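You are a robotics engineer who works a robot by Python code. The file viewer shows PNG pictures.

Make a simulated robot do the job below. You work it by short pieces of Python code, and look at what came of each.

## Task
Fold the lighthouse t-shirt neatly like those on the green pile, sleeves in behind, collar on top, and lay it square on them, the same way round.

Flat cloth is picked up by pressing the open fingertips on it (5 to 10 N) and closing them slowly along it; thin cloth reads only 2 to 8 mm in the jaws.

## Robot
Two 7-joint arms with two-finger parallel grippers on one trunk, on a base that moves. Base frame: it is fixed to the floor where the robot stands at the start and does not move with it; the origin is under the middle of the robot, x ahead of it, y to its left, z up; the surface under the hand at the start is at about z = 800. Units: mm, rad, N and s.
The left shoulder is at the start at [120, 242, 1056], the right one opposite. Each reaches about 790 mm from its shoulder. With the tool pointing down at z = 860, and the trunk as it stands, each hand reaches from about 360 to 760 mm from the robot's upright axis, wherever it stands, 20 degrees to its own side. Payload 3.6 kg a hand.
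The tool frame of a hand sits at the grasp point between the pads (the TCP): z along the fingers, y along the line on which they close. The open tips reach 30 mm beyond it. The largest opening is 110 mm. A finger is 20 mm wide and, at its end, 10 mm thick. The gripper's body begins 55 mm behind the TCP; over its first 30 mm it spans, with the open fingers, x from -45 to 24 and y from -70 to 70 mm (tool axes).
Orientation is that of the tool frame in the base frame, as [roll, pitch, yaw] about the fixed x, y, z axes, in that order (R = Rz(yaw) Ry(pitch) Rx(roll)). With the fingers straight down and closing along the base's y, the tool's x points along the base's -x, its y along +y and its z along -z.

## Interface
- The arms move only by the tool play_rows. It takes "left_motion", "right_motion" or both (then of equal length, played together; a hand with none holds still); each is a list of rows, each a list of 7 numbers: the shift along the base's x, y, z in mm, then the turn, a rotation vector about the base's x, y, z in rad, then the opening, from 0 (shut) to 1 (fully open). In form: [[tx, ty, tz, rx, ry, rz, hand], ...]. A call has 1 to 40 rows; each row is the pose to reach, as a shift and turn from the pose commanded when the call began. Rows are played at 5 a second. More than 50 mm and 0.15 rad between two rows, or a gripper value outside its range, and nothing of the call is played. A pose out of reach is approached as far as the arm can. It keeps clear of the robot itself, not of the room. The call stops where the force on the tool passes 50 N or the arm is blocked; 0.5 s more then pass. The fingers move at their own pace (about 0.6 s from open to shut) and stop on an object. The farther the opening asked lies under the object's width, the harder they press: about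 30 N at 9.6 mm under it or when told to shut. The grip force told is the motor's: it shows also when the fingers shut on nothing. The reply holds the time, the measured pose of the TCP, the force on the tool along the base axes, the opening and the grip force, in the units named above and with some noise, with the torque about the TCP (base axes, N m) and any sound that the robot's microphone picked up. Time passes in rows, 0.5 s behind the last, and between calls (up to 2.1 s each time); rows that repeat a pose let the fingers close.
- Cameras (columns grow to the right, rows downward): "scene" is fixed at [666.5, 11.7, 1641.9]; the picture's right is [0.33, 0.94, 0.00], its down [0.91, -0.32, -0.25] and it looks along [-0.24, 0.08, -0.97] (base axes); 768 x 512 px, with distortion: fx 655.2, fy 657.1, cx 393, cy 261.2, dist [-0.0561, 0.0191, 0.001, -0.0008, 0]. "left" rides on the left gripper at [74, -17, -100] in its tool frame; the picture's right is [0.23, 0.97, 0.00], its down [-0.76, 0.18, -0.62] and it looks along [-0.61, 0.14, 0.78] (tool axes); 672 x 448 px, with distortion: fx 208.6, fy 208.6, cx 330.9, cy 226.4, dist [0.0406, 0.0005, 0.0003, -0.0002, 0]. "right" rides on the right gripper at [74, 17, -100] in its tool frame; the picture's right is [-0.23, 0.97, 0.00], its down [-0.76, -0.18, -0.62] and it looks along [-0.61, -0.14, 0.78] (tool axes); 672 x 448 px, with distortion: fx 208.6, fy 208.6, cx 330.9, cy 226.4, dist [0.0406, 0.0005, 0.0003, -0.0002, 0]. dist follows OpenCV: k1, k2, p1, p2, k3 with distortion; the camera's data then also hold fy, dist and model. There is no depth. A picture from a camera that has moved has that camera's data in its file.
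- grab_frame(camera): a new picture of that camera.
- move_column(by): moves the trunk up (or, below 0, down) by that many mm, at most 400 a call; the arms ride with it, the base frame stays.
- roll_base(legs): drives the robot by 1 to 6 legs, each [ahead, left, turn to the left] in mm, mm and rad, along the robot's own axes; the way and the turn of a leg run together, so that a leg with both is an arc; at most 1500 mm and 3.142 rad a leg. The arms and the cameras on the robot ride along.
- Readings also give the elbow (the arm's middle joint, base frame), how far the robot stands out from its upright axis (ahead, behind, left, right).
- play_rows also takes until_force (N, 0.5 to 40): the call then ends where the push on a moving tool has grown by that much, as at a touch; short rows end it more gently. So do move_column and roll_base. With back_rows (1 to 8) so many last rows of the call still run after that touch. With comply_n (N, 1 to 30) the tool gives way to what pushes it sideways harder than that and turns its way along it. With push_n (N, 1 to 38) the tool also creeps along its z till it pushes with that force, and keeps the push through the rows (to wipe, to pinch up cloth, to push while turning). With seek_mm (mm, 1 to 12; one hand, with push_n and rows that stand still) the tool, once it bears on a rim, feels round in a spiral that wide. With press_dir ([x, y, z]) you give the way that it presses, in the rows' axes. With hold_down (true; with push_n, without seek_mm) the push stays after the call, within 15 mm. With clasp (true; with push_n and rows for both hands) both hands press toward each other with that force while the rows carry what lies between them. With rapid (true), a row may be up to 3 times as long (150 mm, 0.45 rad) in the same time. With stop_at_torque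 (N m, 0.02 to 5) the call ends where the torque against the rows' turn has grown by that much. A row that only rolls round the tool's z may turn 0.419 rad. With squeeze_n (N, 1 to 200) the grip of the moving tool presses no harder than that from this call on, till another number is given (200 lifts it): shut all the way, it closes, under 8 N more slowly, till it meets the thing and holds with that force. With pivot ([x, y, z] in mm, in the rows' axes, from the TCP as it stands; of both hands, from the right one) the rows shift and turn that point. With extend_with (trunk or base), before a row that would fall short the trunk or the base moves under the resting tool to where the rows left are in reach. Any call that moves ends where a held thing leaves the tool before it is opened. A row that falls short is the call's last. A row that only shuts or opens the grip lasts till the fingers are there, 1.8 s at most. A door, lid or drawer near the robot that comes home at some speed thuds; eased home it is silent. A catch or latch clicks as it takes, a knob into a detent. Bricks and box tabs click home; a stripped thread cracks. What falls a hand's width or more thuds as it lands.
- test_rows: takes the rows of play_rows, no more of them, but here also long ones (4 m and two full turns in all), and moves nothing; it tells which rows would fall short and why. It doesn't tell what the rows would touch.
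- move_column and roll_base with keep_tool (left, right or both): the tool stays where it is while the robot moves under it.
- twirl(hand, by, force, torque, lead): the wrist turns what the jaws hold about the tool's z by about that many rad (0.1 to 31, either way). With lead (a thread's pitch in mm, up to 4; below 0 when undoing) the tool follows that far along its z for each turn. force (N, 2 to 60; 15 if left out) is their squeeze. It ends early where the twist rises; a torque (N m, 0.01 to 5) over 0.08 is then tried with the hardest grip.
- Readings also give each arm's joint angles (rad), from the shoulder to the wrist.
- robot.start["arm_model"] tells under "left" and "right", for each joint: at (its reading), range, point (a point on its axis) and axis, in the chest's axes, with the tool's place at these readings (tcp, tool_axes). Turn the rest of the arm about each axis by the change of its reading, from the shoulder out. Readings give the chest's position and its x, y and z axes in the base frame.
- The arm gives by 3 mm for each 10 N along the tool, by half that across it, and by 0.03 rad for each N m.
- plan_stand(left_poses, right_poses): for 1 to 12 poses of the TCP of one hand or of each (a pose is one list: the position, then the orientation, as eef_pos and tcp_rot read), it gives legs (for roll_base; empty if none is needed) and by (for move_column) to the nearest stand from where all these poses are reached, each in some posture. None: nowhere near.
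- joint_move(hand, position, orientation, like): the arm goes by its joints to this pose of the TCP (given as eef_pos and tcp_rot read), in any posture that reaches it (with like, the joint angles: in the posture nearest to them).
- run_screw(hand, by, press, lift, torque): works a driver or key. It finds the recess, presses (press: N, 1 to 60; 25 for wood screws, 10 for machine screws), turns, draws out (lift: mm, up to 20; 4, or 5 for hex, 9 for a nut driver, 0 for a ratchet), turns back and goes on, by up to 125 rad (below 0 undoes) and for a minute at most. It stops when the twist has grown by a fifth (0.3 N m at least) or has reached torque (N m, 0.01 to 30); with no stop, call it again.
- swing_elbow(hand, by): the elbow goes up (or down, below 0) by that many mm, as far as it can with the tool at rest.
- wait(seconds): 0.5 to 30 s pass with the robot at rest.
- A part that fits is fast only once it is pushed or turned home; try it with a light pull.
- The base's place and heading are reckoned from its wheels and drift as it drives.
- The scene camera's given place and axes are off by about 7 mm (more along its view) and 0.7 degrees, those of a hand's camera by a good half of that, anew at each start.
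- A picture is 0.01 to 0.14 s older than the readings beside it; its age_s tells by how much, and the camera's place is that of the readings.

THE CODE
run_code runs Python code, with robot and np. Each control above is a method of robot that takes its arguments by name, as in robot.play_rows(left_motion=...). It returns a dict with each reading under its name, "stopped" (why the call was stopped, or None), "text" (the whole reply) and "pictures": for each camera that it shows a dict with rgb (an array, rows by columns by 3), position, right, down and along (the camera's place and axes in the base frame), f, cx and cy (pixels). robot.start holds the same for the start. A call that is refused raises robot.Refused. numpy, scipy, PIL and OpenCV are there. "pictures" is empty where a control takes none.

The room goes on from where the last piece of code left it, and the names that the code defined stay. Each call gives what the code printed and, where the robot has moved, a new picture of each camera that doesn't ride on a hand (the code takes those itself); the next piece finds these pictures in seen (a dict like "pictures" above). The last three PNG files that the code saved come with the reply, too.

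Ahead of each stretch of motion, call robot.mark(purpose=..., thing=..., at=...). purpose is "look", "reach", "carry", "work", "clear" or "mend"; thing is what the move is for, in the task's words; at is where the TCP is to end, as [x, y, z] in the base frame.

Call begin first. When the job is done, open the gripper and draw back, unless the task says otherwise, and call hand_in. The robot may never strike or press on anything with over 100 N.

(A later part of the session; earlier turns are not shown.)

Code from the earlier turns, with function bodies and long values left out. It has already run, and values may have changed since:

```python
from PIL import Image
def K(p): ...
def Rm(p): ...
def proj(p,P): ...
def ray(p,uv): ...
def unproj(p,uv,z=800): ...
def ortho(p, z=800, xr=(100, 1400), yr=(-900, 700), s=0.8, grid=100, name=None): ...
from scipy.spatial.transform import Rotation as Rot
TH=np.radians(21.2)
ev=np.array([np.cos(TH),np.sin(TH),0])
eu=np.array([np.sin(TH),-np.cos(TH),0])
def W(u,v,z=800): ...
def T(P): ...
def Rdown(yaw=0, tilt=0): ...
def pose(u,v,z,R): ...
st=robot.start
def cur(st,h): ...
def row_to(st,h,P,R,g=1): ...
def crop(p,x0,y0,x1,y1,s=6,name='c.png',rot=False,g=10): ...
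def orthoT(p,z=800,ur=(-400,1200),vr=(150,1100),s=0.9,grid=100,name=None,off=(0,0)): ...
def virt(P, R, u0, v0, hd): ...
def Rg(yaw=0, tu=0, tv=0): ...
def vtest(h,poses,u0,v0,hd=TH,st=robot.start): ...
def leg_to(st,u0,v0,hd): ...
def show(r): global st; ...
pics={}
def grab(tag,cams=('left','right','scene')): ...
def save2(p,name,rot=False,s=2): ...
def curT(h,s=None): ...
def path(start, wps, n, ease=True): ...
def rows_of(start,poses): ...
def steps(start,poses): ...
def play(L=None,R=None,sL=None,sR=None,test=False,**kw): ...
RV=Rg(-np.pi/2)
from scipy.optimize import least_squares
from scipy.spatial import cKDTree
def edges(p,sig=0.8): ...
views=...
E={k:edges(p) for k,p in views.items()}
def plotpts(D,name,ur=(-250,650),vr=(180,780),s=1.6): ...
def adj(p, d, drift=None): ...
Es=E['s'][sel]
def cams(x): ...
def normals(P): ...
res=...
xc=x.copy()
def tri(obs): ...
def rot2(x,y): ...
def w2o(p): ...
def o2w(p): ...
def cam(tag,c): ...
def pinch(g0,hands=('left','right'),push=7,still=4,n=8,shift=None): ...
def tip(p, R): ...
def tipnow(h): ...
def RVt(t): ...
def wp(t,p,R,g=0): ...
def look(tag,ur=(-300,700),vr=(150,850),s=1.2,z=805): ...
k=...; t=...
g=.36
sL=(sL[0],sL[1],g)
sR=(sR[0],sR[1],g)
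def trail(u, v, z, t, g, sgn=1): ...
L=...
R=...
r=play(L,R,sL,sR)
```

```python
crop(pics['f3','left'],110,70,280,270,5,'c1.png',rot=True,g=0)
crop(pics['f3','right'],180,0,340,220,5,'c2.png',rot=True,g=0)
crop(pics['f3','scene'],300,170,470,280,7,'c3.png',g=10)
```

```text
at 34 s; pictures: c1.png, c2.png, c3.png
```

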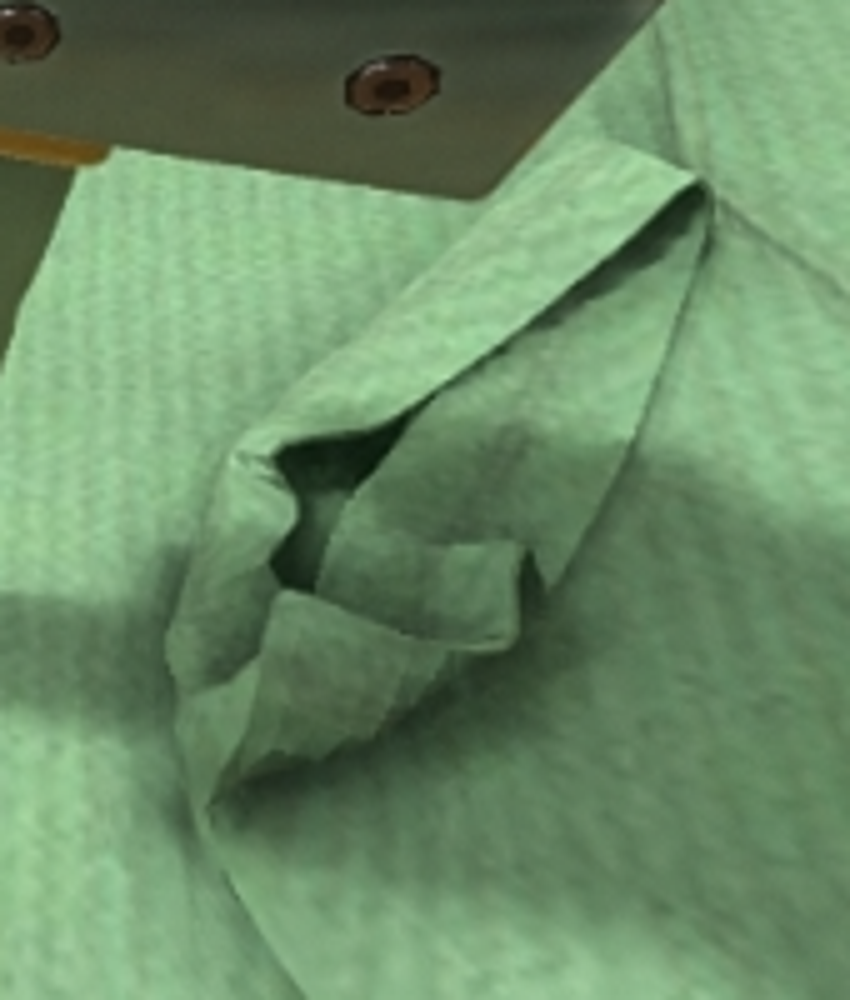

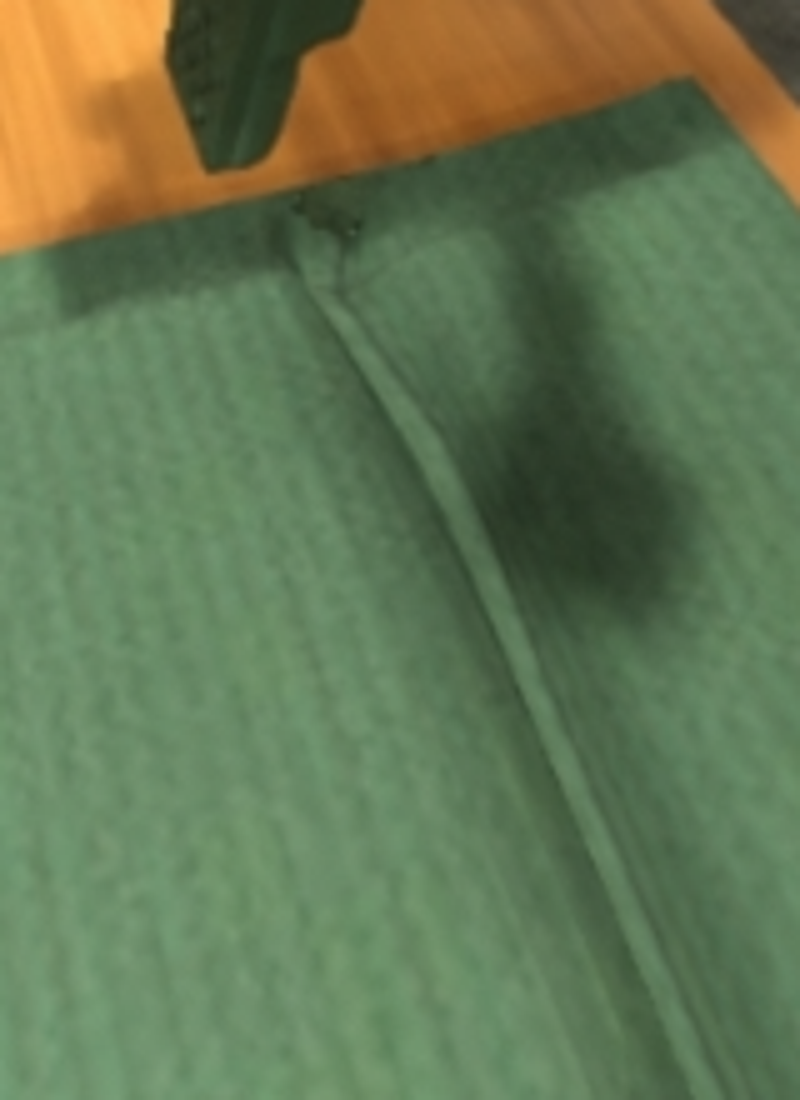

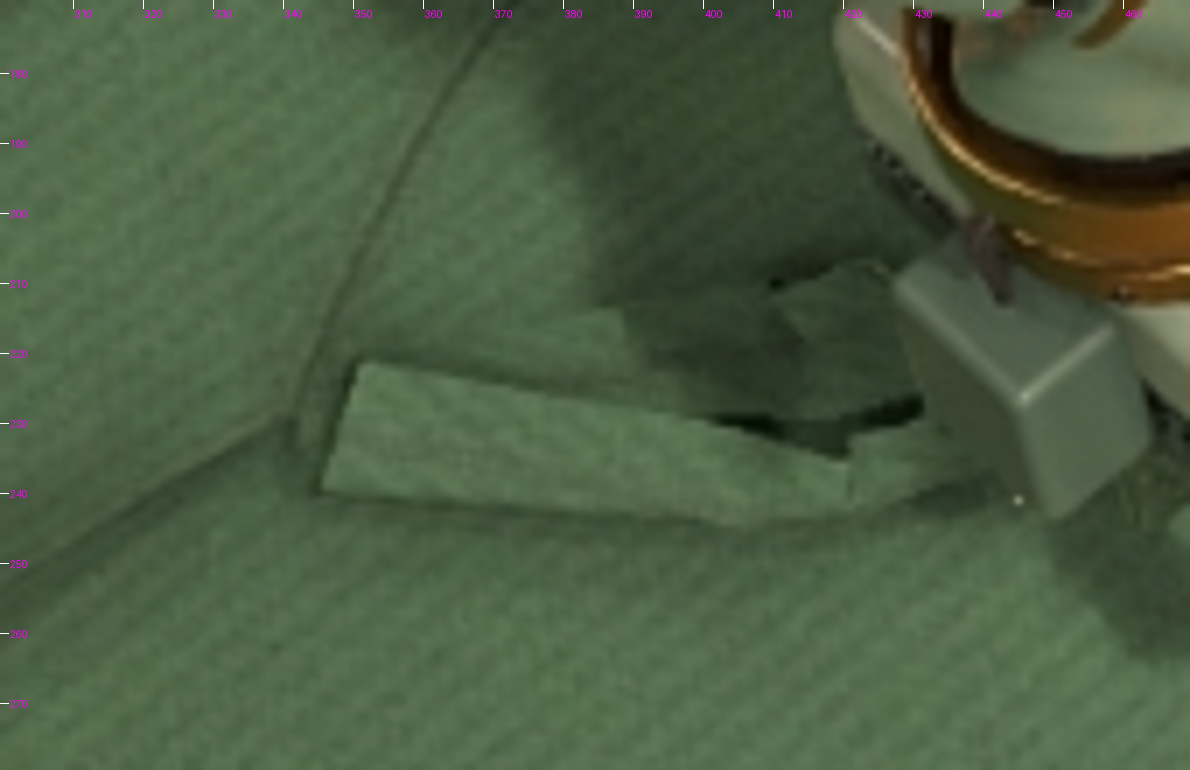

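```python
cl,cs=cam('f3','left'),cam('f3','scene')
def lc(X,Y): return (280-(X+.5)/5-.5,270-(Y+.5)/5-.5)
for nm,a,b in [('corner',(700,180),(350.5,221.3)),('outer corner',(605,140),(345,239.5)),('kink',(240,455),(420.5,240)),('kink2',(275,447),(420.5,235.5)),('pleat a',(525,545),(410,211)),('pleat b',(515,645),(424,206.5)),('gap end',(435,395),(400,229)),('armpit',(668,130),(341,229.5))]:
    print(nm,tri([(cl,lc(*a)),(cs,b)]))
a=orthoT(cl,z=812,ur=(-80,170),vr=(330,530),s=3,grid=20); b=orthoT(cs,z=812,ur=(-80,170),vr=(330,530),s=3,grid=20)
Image.fromarray(np.hstack([np.array(a),np.array(b)])).save('c1.png')
```

```text
corner (array([110.5, 378.4, 823.7]), [[-0.8, 0.1], [0.2, 0.3]])
outer corner (array([129.9, 387.8, 814.4]), [[2.4, -0.3], [-0.7, -1.2]])
kink (array([ 55.3, 455.1, 815.4]), [[-0.9, 0.2], [0.5, 0.3]])
kink2 (array([ 53.1, 450.8, 822.5]), [[0.4, -0.1], [-0.2, -0.2]])
pleat a (array([ 40.6, 416.2, 817.6]), [[-0.8, 0.0], [0.3, 0.3]])
pleat b (array([ 23.2, 422.7, 820.5]), [[1.3, 0.0], [-0.4, -0.5]])
gap end (array([ 66.9, 425.3, 818.7]), [[1.3, -0.1], [-0.5, -0.6]])
armpit (array([126.5, 378. , 820.3]), [[-0.8, 0.1], [0.2, 0.3]])
at 34 s; pictures: c1.png
```

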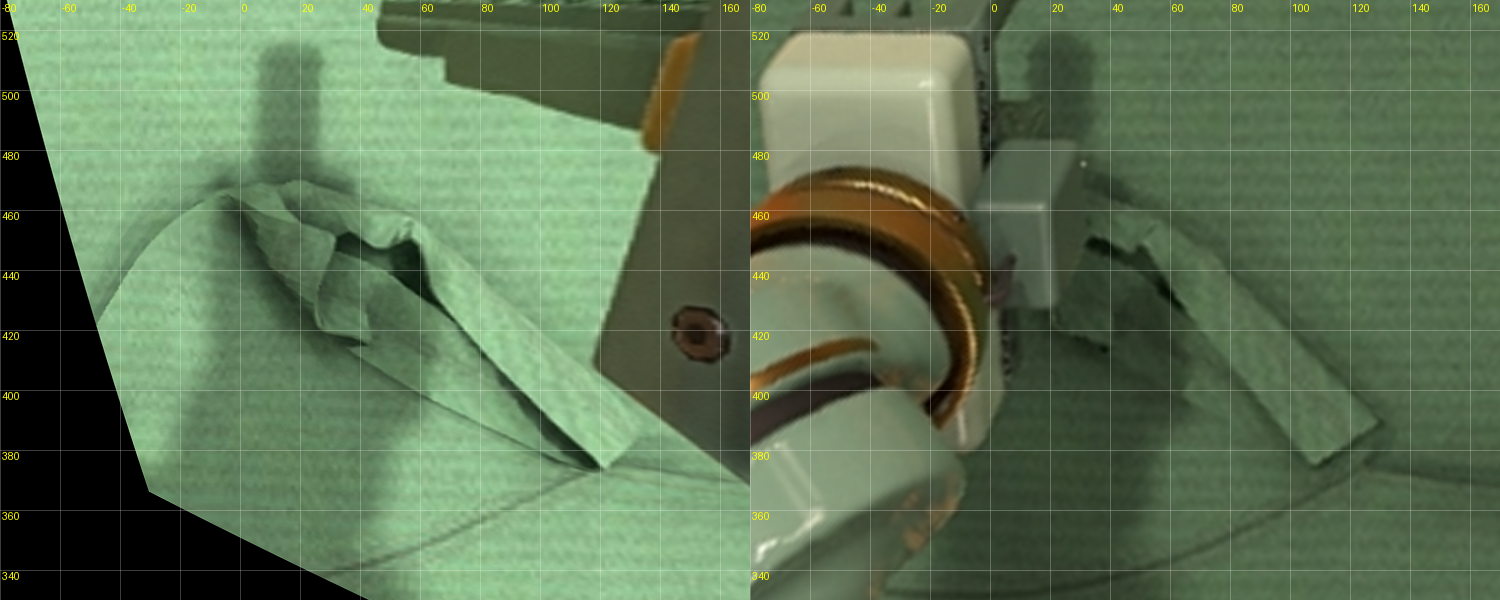

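```python
views['l3']=pics['t1','left']; views['r3']=pics['t1','right']
for k in('l3','r3'): E[k]=edges(views[k])
sig=np.r_[0.4,[5,5,9],[.008]*3,[2.5]*3,[.005]*3,[2.5]*3,[.005]*3,10,10,.01]
x=xc.copy(); x[0]=0
for thr in (8,5,4,3):
    C=cams(x); S=T(unproj(C['s'],Es,802+x[0]))[:,:2]; N=normals(S); tr=cKDTree(S); M={}
    for k in views:
        if k=='s':continue
        P=T(unproj(C[k],E[k],802+x[0]))[:,:2]; d,i=tr.query(P); m=np.nonzero(d<thr)[0]
        nn=normals(P[m]); m=m[np.abs((nn*N[i[m]]).sum(1))>0.95]
        M[k]=(E[k][m],i[m])
    sol=least_squares(res,x,x_scale=sig); x=sol.x
print('cost',sol.cost,'zt',802+x[0]); print('scene',x[1:7].round(4),'\nleft',x[7:13].round(4),'\nright',x[13:19].round(4),'\ndrift',x[19:].round(4))
C=cams(x)
plotpts({k:T(unproj(C[k],E[k],802+x[0])) for k in views},'pl.png')
xc=x.copy(); drift=xc[19:22].copy()
cl,cs=cam('f3','left'),cam('f3','scene')
for nm,a,b in [('corner',(700,180),(350.5,221.3)),('kink2',(275,447),(420.5,235.5)),('pleat a',(525,545),(410,211)),('pleat b',(515,645),(424,206.5)),('gap end',(435,395),(400,229))]:
    print(nm,tri([(cl,lc(*a)),(cs,b)]))
print('corner',tri([(C['l0'],(19,251)),(C['l1'],(92,277)),(C['r2'],rot2(230,448))]))
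print('stripe2',tri([(C['l0'],(27,298.5)),(C['l1'],(49.5,305.5)),(C['r2'],rot2(30,303))]))
```

```text
cost 15.836052123238813 zt 801.8501168039287
scene [-2.0036e+00  2.3770e-01  3.2318e+00  1.5000e-03  1.4000e-02  3.5000e-03] 
left [-1.7066e+00  2.0325e+00 -6.5231e+00  2.8000e-03  2.3000e-03 -2.2000e-03] 
right [-7.4410e-01  1.8940e+00  1.7981e+00  1.5000e-03 -2.0000e-03 -3.1000e-03] 
drift [-4.2359e+00  6.5376e+00 -2.6000e-03]
corner (array([110.7, 378.3, 826.8]), [[-0.2, 0.1], [0.1, 0.1]])
kink2 (array([ 53.5, 450.6, 825.5]), [[0.9, -0.1], [-0.4, -0.4]])
pleat a (array([ 41. , 416.1, 820.7]), [[-0.3, 0.0], [0.1, 0.1]])
pleat b (array([ 23.5, 422.7, 823.7]), [[1.9, 0.0], [-0.5, -0.7]])
gap end (array([ 67.2, 425.2, 821.8]), [[1.8, -0.2], [-0.7, -0.8]])
corner (array([602.7, 582.3, 844.5]), [[0.1, -0.2], [0.6, 0.0], [-0.1, 1.0]])
stripe2 (array([738.9, 720.3, 845.4]), [[0.1, -0.1], [0.3, -0.1], [0.4, 0.5]])
at 34 s; pictures: pl.png
```

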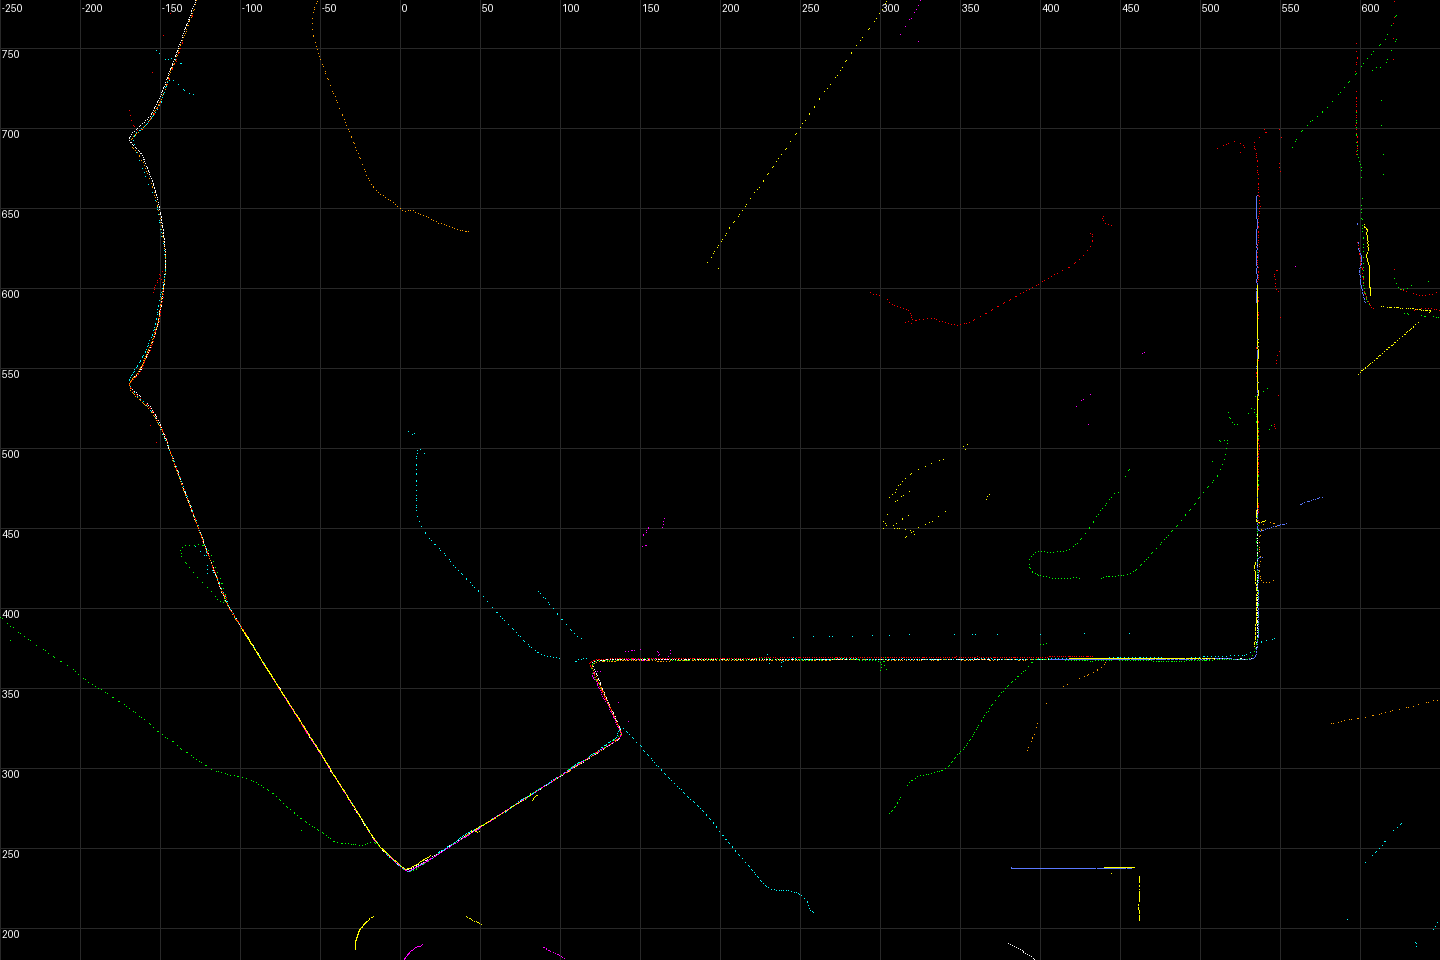

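```python
def Rc(yaw,t):  # closing direction at yaw, fingers leaning by t about the closing line (away from the camera side)
    c=np.cos(yaw)*eu+np.sin(yaw)*ev
    return Rot.from_rotvec(c*t)*Rg(yaw)
RR=Rc(-0.47,0.3); g=54/110
sL=curT('left'); sL=(sL[0],sL[1],.36)
L=path(sL,[wp(.65,(40,405,868),Rc(-0.72,0.3),g),wp(1,(45,380,826),RR,g)],11)
robot.mark(purpose='mend',thing='lighthouse t-shirt, stroke the turned-back near cuff flat',at=W(*tip((72,480,812),RR)).tolist())
print(play(L+path(L[-1],[wp(1,(72,485,812),RR,g)],5),None,sL,test=True))
r=play(L,None,sL)
if r:
    s0=L[-1]
    r=play([(s0[0]-[0,0,4*i],RR,g) for i in range(1,7)],None,s0,until_force=2)
    look('k1')
```

```text
L steps (np.float64(27.6), 0.163)
test: every row is in reach
every row is in reach
L steps (np.float64(21.2), 0.163)
test: every row is in reach
Traceback (most recent call last):
  File "code28", line 10, in <module>
    r=play(L,None,sL)
  File "code10", line 31, in play
    r=robot.play_rows(**a,**kw); show(r); return r
Refused: row 5 steps farther than a row can; nothing moved
at 34 s; pictures: scene
```

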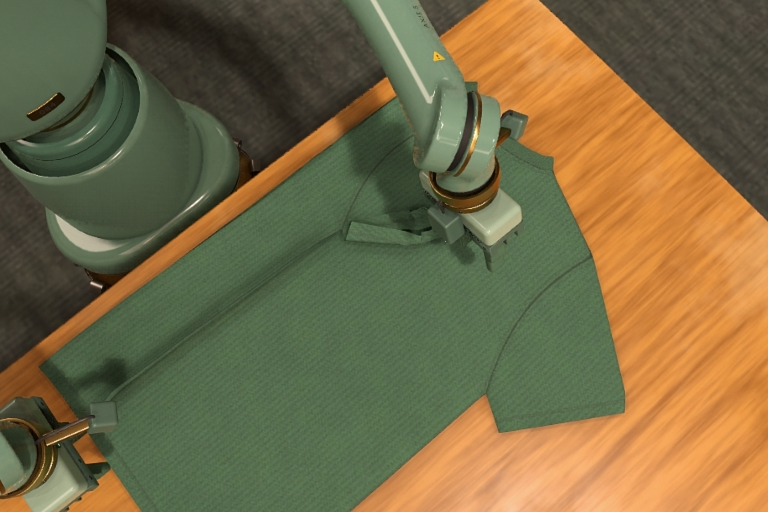

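```python
L=path(sL,[wp(.65,(40,405,868),Rc(-0.72,0.3),g),wp(1,(45,380,826),RR,g)],13)
r=play(L,None,sL)
if r:
    s0=L[-1]
    r=play([(s0[0]-[0,0,4*i],RR,g) for i in range(1,7)],None,s0,until_force=2)
    look('k1')
```

```text
L steps (np.float64(17.9), 0.138)
test: every row is in reach
t 37.6 stopped None base uv [ 346.3 -246.3] hd -0.0 chest [ 346. -146. 1064.]
left [ 46.6 364.8 851.1] F [-0.4  0.6 -0.4] w 53.8 gf 0.1 q [1.986, 0.96, -1.84, 1.658, 1.925, -1.306, 0.604]
right [522.3 409.3 911.5] F [-0.2 -0.5 -0.2] w 39.5 gf 0.1 q [2.007, 0.4, -1.719, 1.098, -2.012, 1.894, -1.487]
["left joints allow a turn about the tool's z of: [3.665, -2.443]"]
L steps (np.float64(4.0), 0.0)
test: every row is in reach
t 39.3 stopped stopped in row 6 (left hand): the force on the tool changed by as much as was asked; the commanded pose now lies on the row's line, as far along as the tool got base uv [ 346.3 -246.3] hd -0.0 chest [ 347. -147. 1064.]
left [ 47.5 364.7 836.9] F [0.3 0.1 1.1] w 53.8 gf 0.1 q [1.951, 0.958, -1.838, 1.651, 1.894, -1.272, 0.593]
right [522.5 409.  911.6] F [ 0.6 -0.8 -0.5] w 39.5 gf 0.0 q [2.007, 0.4, -1.719, 1.098, -2.012, 1.894, -1.487]
["left joints allow a turn about the tool's z of: [3.665, -2.443]", "stopped in row 6 (left hand): the force on the tool changed by as much as was asked; the commanded pose now lies on the row's line, as far along as the tool got"]
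tips [ 47.3 380.  808.3] [518.3 414.9 881.6]
at 39 s; pictures: scene, l.png, r.png, top.png
```

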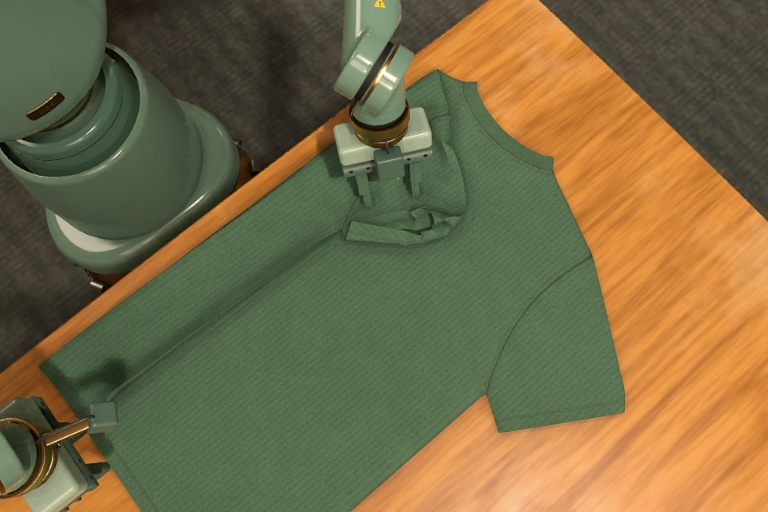

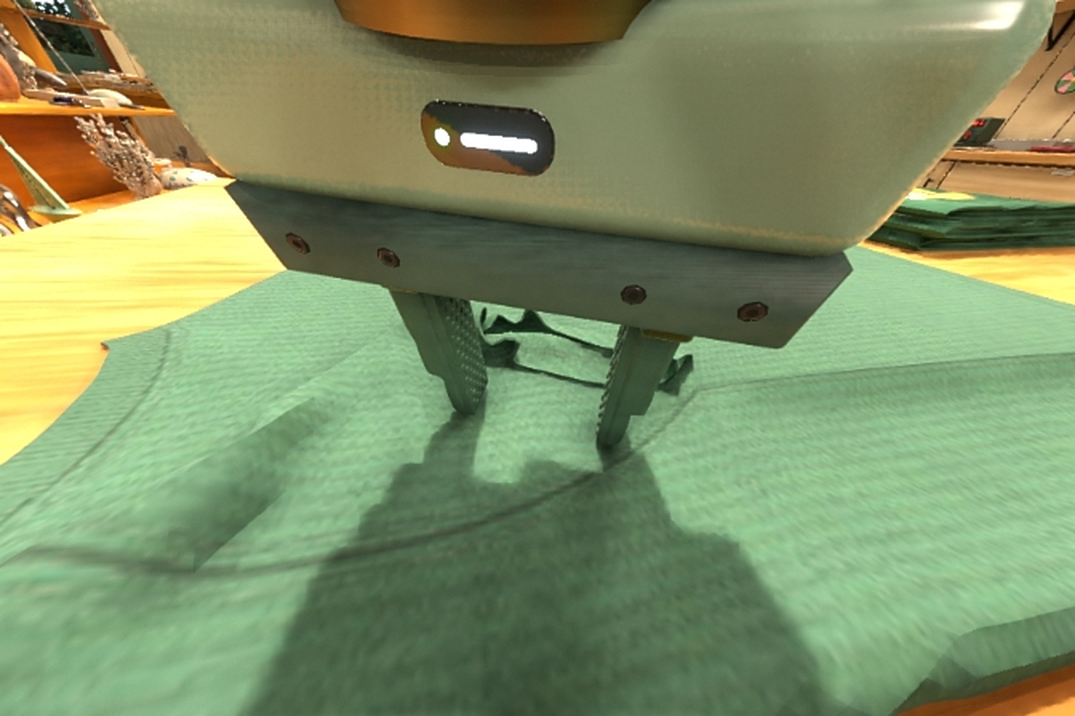

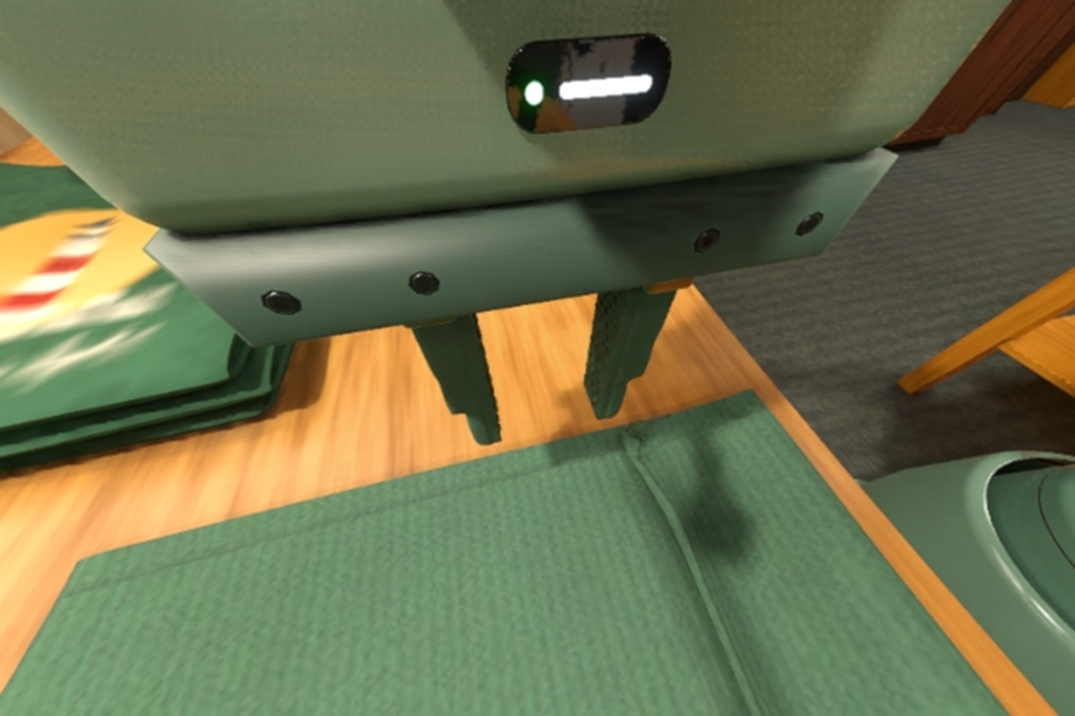

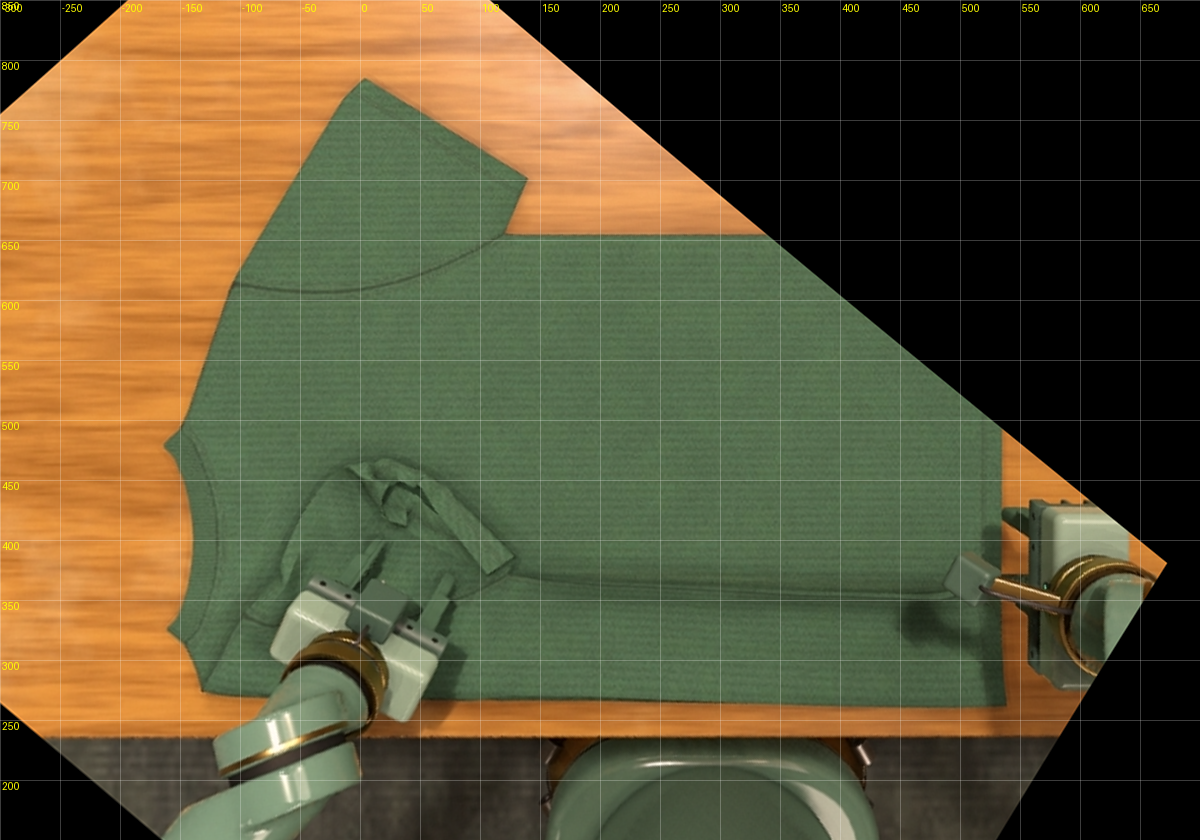

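```python
sL=curT('left'); sL=(sL[0],sL[1],g)
L=path(sL,[wp(.2,(48,386,809),Rc(-.47,.05),g),wp(.5,(60,425,808.5),Rc(-.47,.0),g),wp(.8,(73,470,810.5),Rc(-.47,.15),g),wp(.88,(77,483,818),Rc(-.5,.2),g),wp(1,(75,497,865),Rc(-.62,.3),g)],17,ease=False)
r=play(L,None,sL)
if r: look('k2')
```

```text
L steps (np.float64(29.6), 0.077)
test: every row is in reach
t 43.2 stopped None base uv [ 346.2 -246.4] hd -0.0 chest [ 345. -146. 1064.]
left [ 74.  482.8 893. ] F [ 0.4  0.1 -1. ] w 53.8 gf 0.1 q [1.934, 0.525, -1.709, 0.876, 2.204, -1.494, 0.147]
right [523.  408.8 909.8] F [-0.4 -0.   0.1] w 39.5 gf 0.1 q [2.002, 0.398, -1.721, 1.094, -2.012, 1.892, -1.487]
["left joints allow a turn about the tool's z of: [3.142, -3.142]"]
tips [ 75.1 497.1 864.3] [518.9 414.7 879.8]
at 43 s; pictures: scene, l.png, r.png, top.png
```

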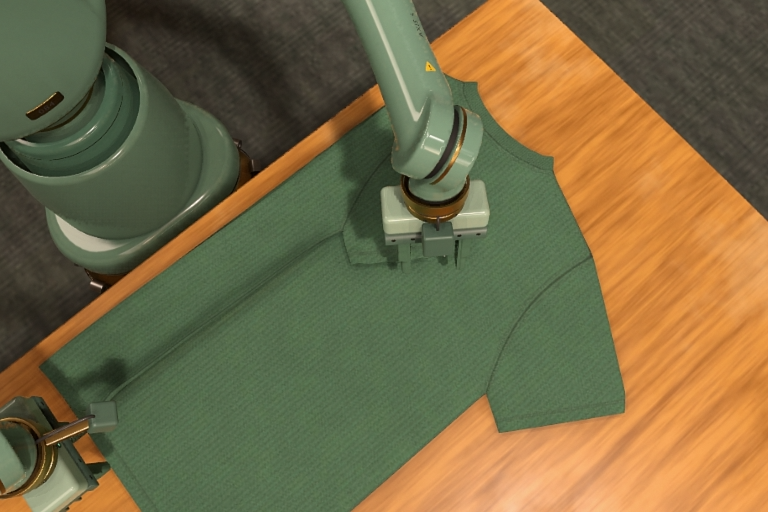

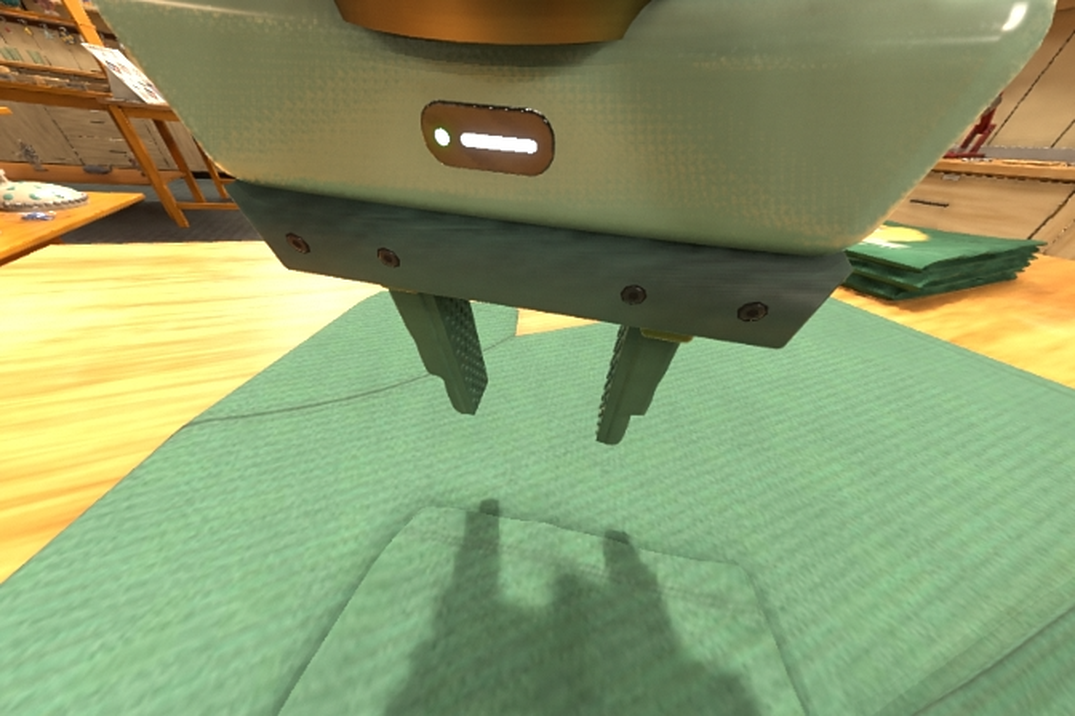

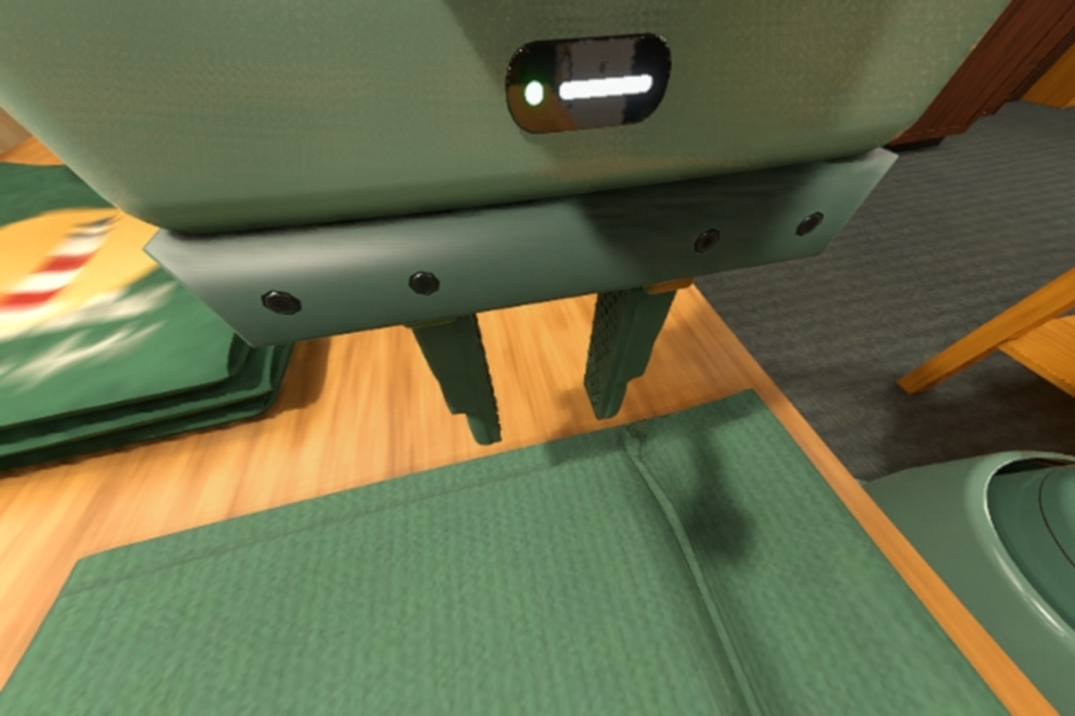

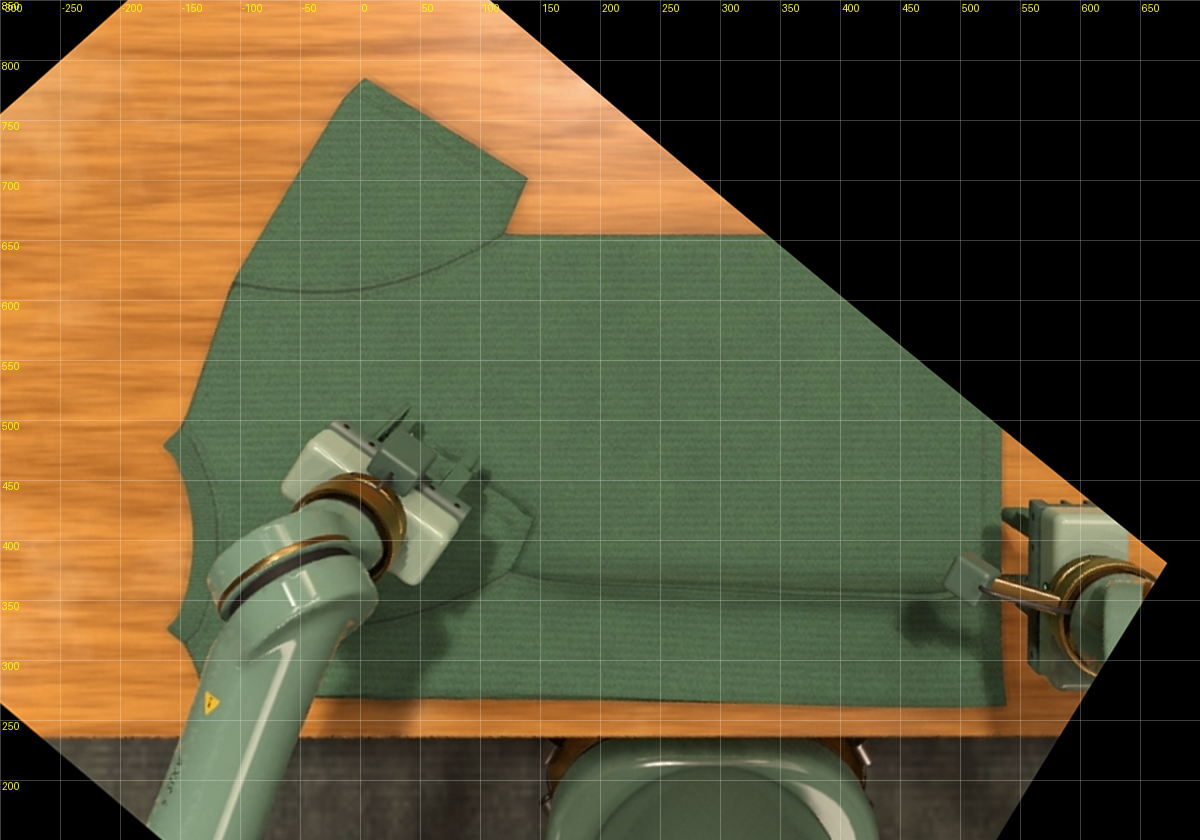

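```python
def virt2(p,R,u0,v0,hd,s):
    # odometry-table pose p,R as it would be relative to the robot if it stood at world (u0,v0,hd); mapped to the present stand
    x,y,h=s['robot x, y, heading']; b=w2o((u0,v0,0))
    Rb=Rot.from_euler('z',h-hd)
    return T(Rb.apply(W(*p)-W(*b))+[x,y,0]),Rb*R
def vt(u0,v0,dh,L=None,R=None):
    a={}
    for h,Ps in (('left',L),('right',R)):
        if Ps is not None:
            s0=curT(h); a[h+'_motion']=rows_of(s0,[(*virt2(p,Rr,u0,v0,TH+dh,st),gg) for p,Rr,gg in Ps])
    return robot.test_rows(**a)['text']
def ps(p,R,g=0): return (tip(p,R),R,g)
RK=Rg(-2.6)
Lt=[ps((75,497,864),Rc(-.62,.3)),ps((20,736,860),RV),ps((20,736,802),RV),ps((20,670,920),RV),ps((20,555,962),RV),ps((20,450,910),RV),ps((20,395,825),RV),ps((45,440,830),RK),ps((45,440,810),RK),ps((75,335,812),RK),ps((75,330,870),RK)]
Rt=[ps((519,415,880),RV),ps((518,619,860),RV),ps((518,619,802),RV),ps((518,600,846),RVt(.2)),ps((518,560,864),RVt(.45)),ps((518,530,850),RVt(.6)),ps((518,515,826),RVt(.65)),ps((518,490,820),RV),ps((518,450,812),RV),ps((518,420,812),RV),ps((518,410,880),RV)]
for u0,v0,dh in [(440,25,-15),(440,15,-15),(420,15,-12),(470,20,-15),(400,15,-15)]:
    print(u0,v0,dh,vt(u0,v0,np.radians(dh),Lt,Rt))
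```

```text
440 25 -15 left hand would fall short: row 10, 11 (row 10: joint 4 at its end (1 is at the shoulder); short by 37.0 mm and 0.0 rad; the last pose is in reach with the trunk moved by -150.0 mm; with extend_with the robot looks for a place from which the rows are in reach)
440 15 -15 left hand would fall short: row 10, 11 (row 10: joint 4 at its end (1 is at the shoulder); short by 29.0 mm and 0.0 rad; the last pose is in reach with the trunk moved by 100.0 mm; with extend_with the robot looks for a place from which the rows are in reach)
420 15 -12 left hand would fall short: row 10, 11 (row 10: joint 4 at its end (1 is at the shoulder); short by 41.0 mm and 0.0 rad; the last pose is in reach with the trunk moved by -150.0 mm; with extend_with the robot looks for a place from which the rows are in reach)
470 20 -15 left hand would fall short: row 10, 11 (row 10: joint 4 at its end (1 is at the shoulder); short by 4.0 mm and 0.0 rad; the last pose is in reach with the trunk moved by -50.0 mm; with extend_with the robot looks for a place from which the rows are in reach)
400 15 -15 left hand would fall short: row 10, 11 (row 10: joint 4 at its end (1 is at the shoulder); short by 57.0 mm and 0.0 rad; the last pose is in reach with the trunk moved by -150.0 mm; with extend_with the robot looks for a place from which the rows are in reach)
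at 43 s; pictures: scene
```

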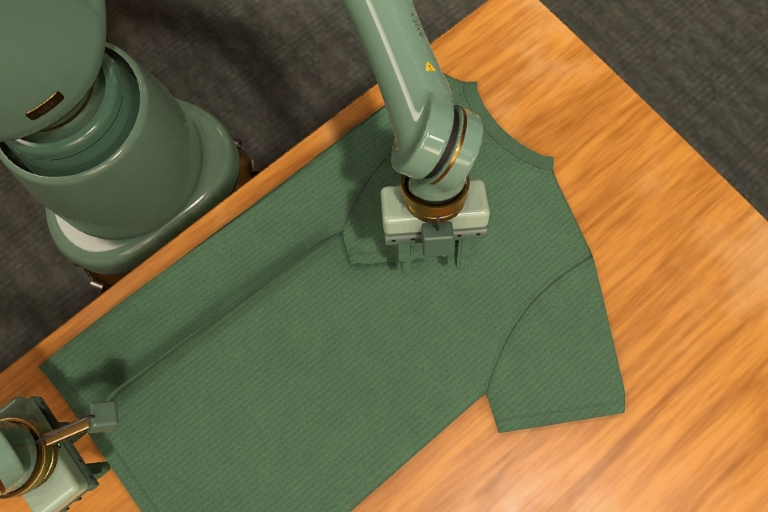

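```python
Lt2=[ps((75,497,864),Rc(-.62,.3)),ps((20,746,860),RV),ps((20,746,802),RV),ps((20,395,825),RV),ps((45,440,810),RK),ps((72,345,812),Rc(-2.6,.2))]
Rt2=[ps((519,415,880),RV),ps((518,629,860),RV),ps((518,629,802),RV),ps((518,515,826),RVt(.65)),ps((518,450,812),RV),ps((518,420,812),RV)]
t=vt(455,12,np.radians(-15),Lt2,Rt2); print(t)
if 'every' in t:
    b=w2o((455,12,0)); lg=leg_to(st,b[0],b[1],TH-np.radians(15)); print(lg)
    robot.mark(purpose='reach',thing='lighthouse t-shirt, far cuff and far hem corner',at=W(*tip((20,736,803),RV)).tolist())
    r=robot.roll_base(legs=[lg],keep_tool='both'); show(r)
    look('b2')
```

```text
every row is in reach
[265.74850510856453, -80.36305446221874, -0.2617895863763515]
t 49.5 stopped None base uv [464.2   6.9] hd -15.2 chest [ 488.  104. 1065.]
left [ 75.8 482.9 891.9] F [-0.   0.2 -0.6] w 53.8 gf 0.1 q [2.138, 1.991, -1.705, 2.173, 2.128, -1.737, 0.372]
right [523.3 411.1 911.6] F [-1.   0.4  0.3] w 39.5 gf 0.0 q [1.967, 0.098, -1.541, 1.848, -2.072, 1.929, -0.698]
tips [ 76.8 497.2 863.2] [519.2 416.8 881.6]
at 50 s; pictures: scene, l.png, r.png, top.png
```

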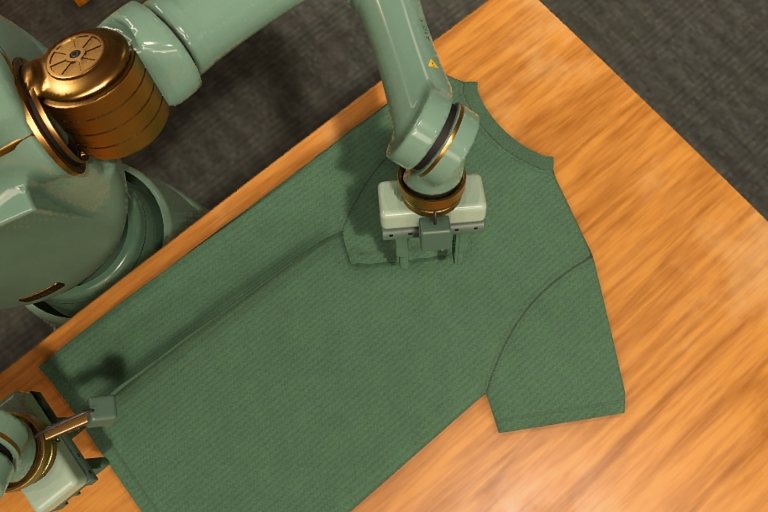

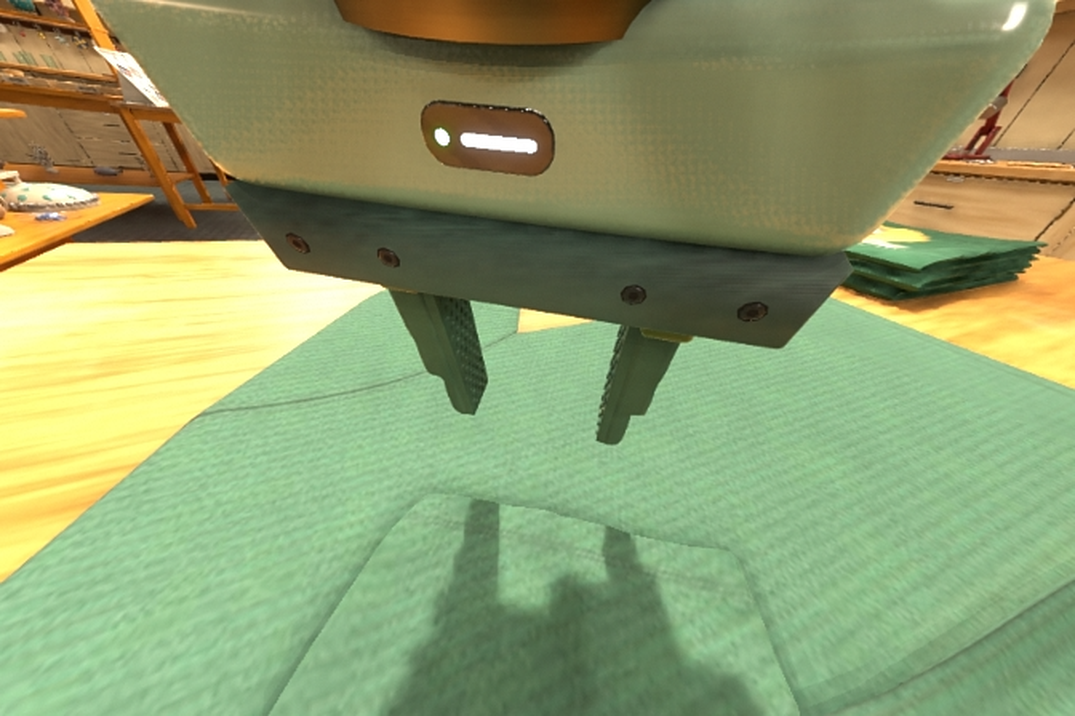

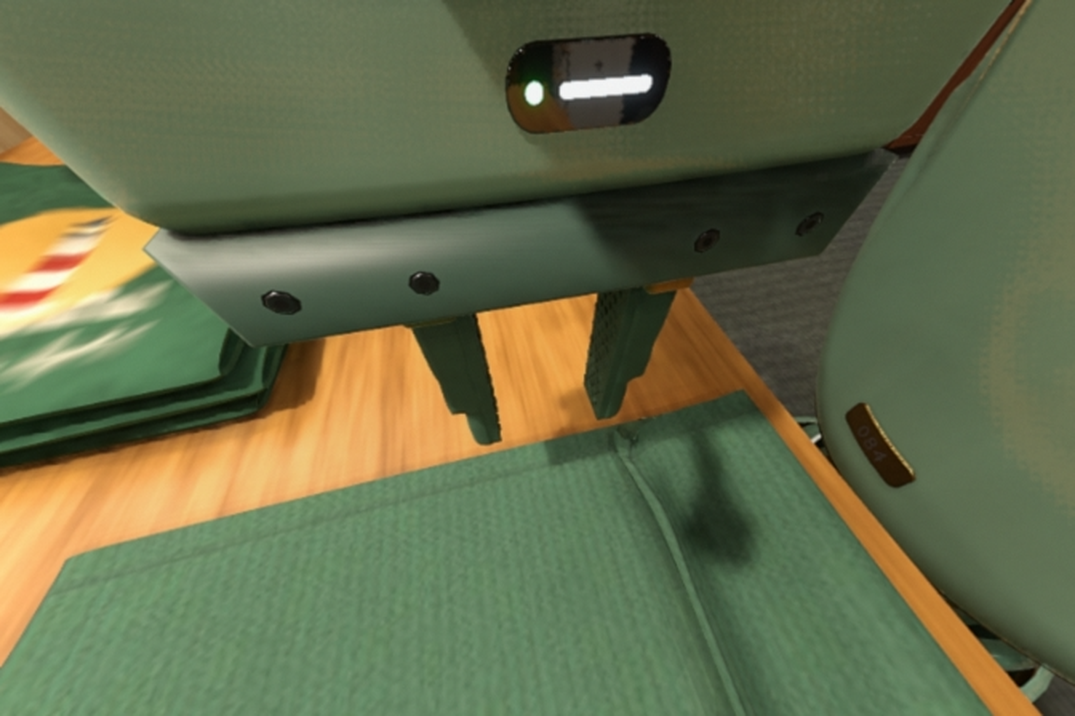

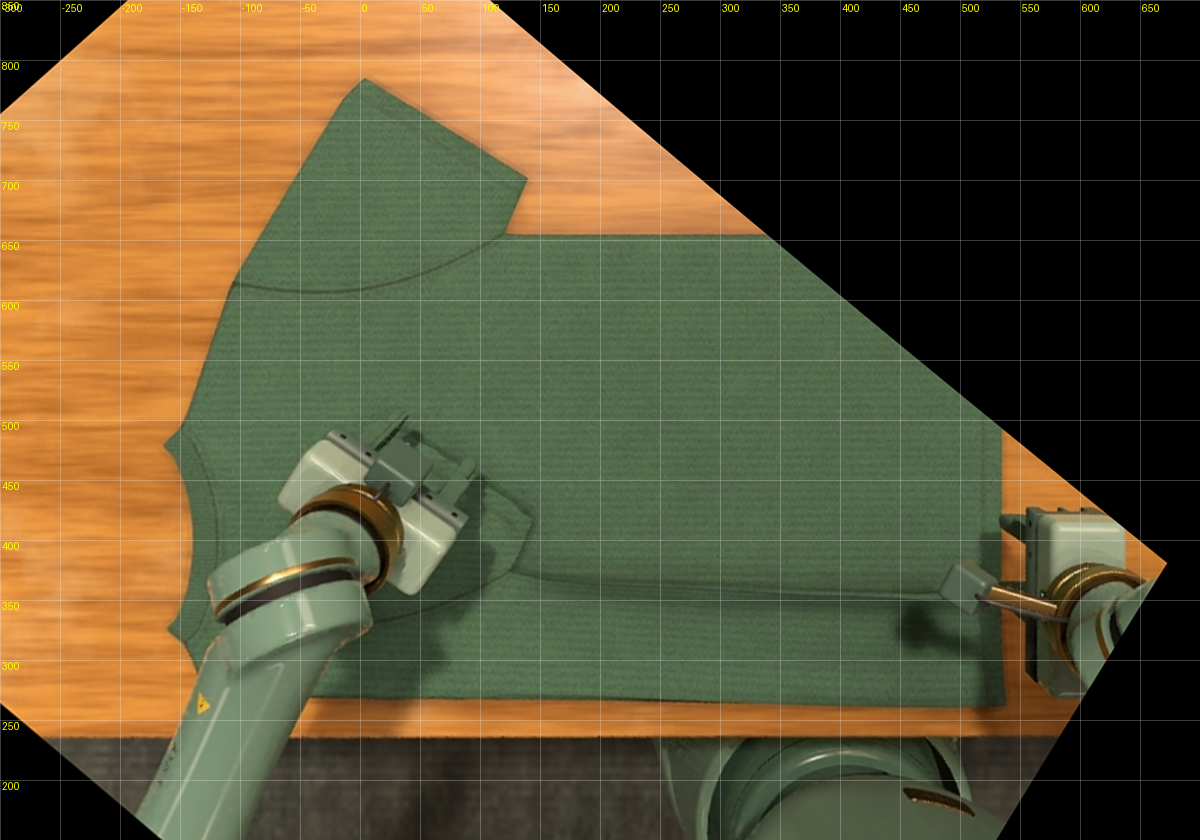

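```python
def wedges(p,z=802,box=(-200,560,245,800),rmax=900):
    e=edges(p); d=ray(p,e); e=e[d[:,2]<-0.15]; P=T(unproj(p,e,z))
    m=(P[:,0]>box[0])&(P[:,0]<box[1])&(P[:,1]>box[2])&(P[:,1]<box[3])&(np.linalg.norm(P-T(p['position']),axis=1)<rmax)
    return P[m,:2]
def register(ref,new,thrs=(14,10,6,4,3)):
    N=normals(ref); tr=cKDTree(ref); y=np.zeros(3); c=np.array([300,400.])
    def ap(y,P): a=y[2]; return (P-c)@np.array([[np.cos(a),np.sin(a)],[-np.sin(a),np.cos(a)]])+c+y[:2]
    for thr in thrs:
        d,i=tr.query(ap(y,new)); m=d<thr
        f=lambda y: np.r_[np.arcsinh(((ap(y,new[m])-ref[i[m]])*N[i[m]]).sum(1)),y/[10,10,.01]]
        s=least_squares(f,y,x_scale=[1,1,.002]); y=s.x
    print('matched',m.sum(),'of',len(new),'rms',np.sqrt(np.mean(s.fun**2)).round(2),'corr',y.round(4))
    return y
ref=np.vstack([wedges(cam('k2','scene'),rmax=2000),wedges(cam('k2','right'),box=(400,560,500,700))])
new=np.vstack([wedges(cam('b2',c),rmax=450) for c in('left','right')])
y=register(ref,new); drift=drift+y; print(drift)
new=np.vstack([wedges(cam('b2',c),rmax=450) for c in('left','right')])
plotpts({'s':ref,'l0':new},'pl.png',vr=(230,800))
print(tipnow('left'),tipnow('right'))
```

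```text
matched 1018 of 1386 rms 0.47 corr [-2.2719 -1.0395  0.0085]
[-6.50781456e+00  5.49810417e+00  5.83355389e-03]
[ 73.8067847  494.2557627  863.20470867] [516.84817809 417.69508877 881.60102693]
at 50 s; pictures: pl.png
```

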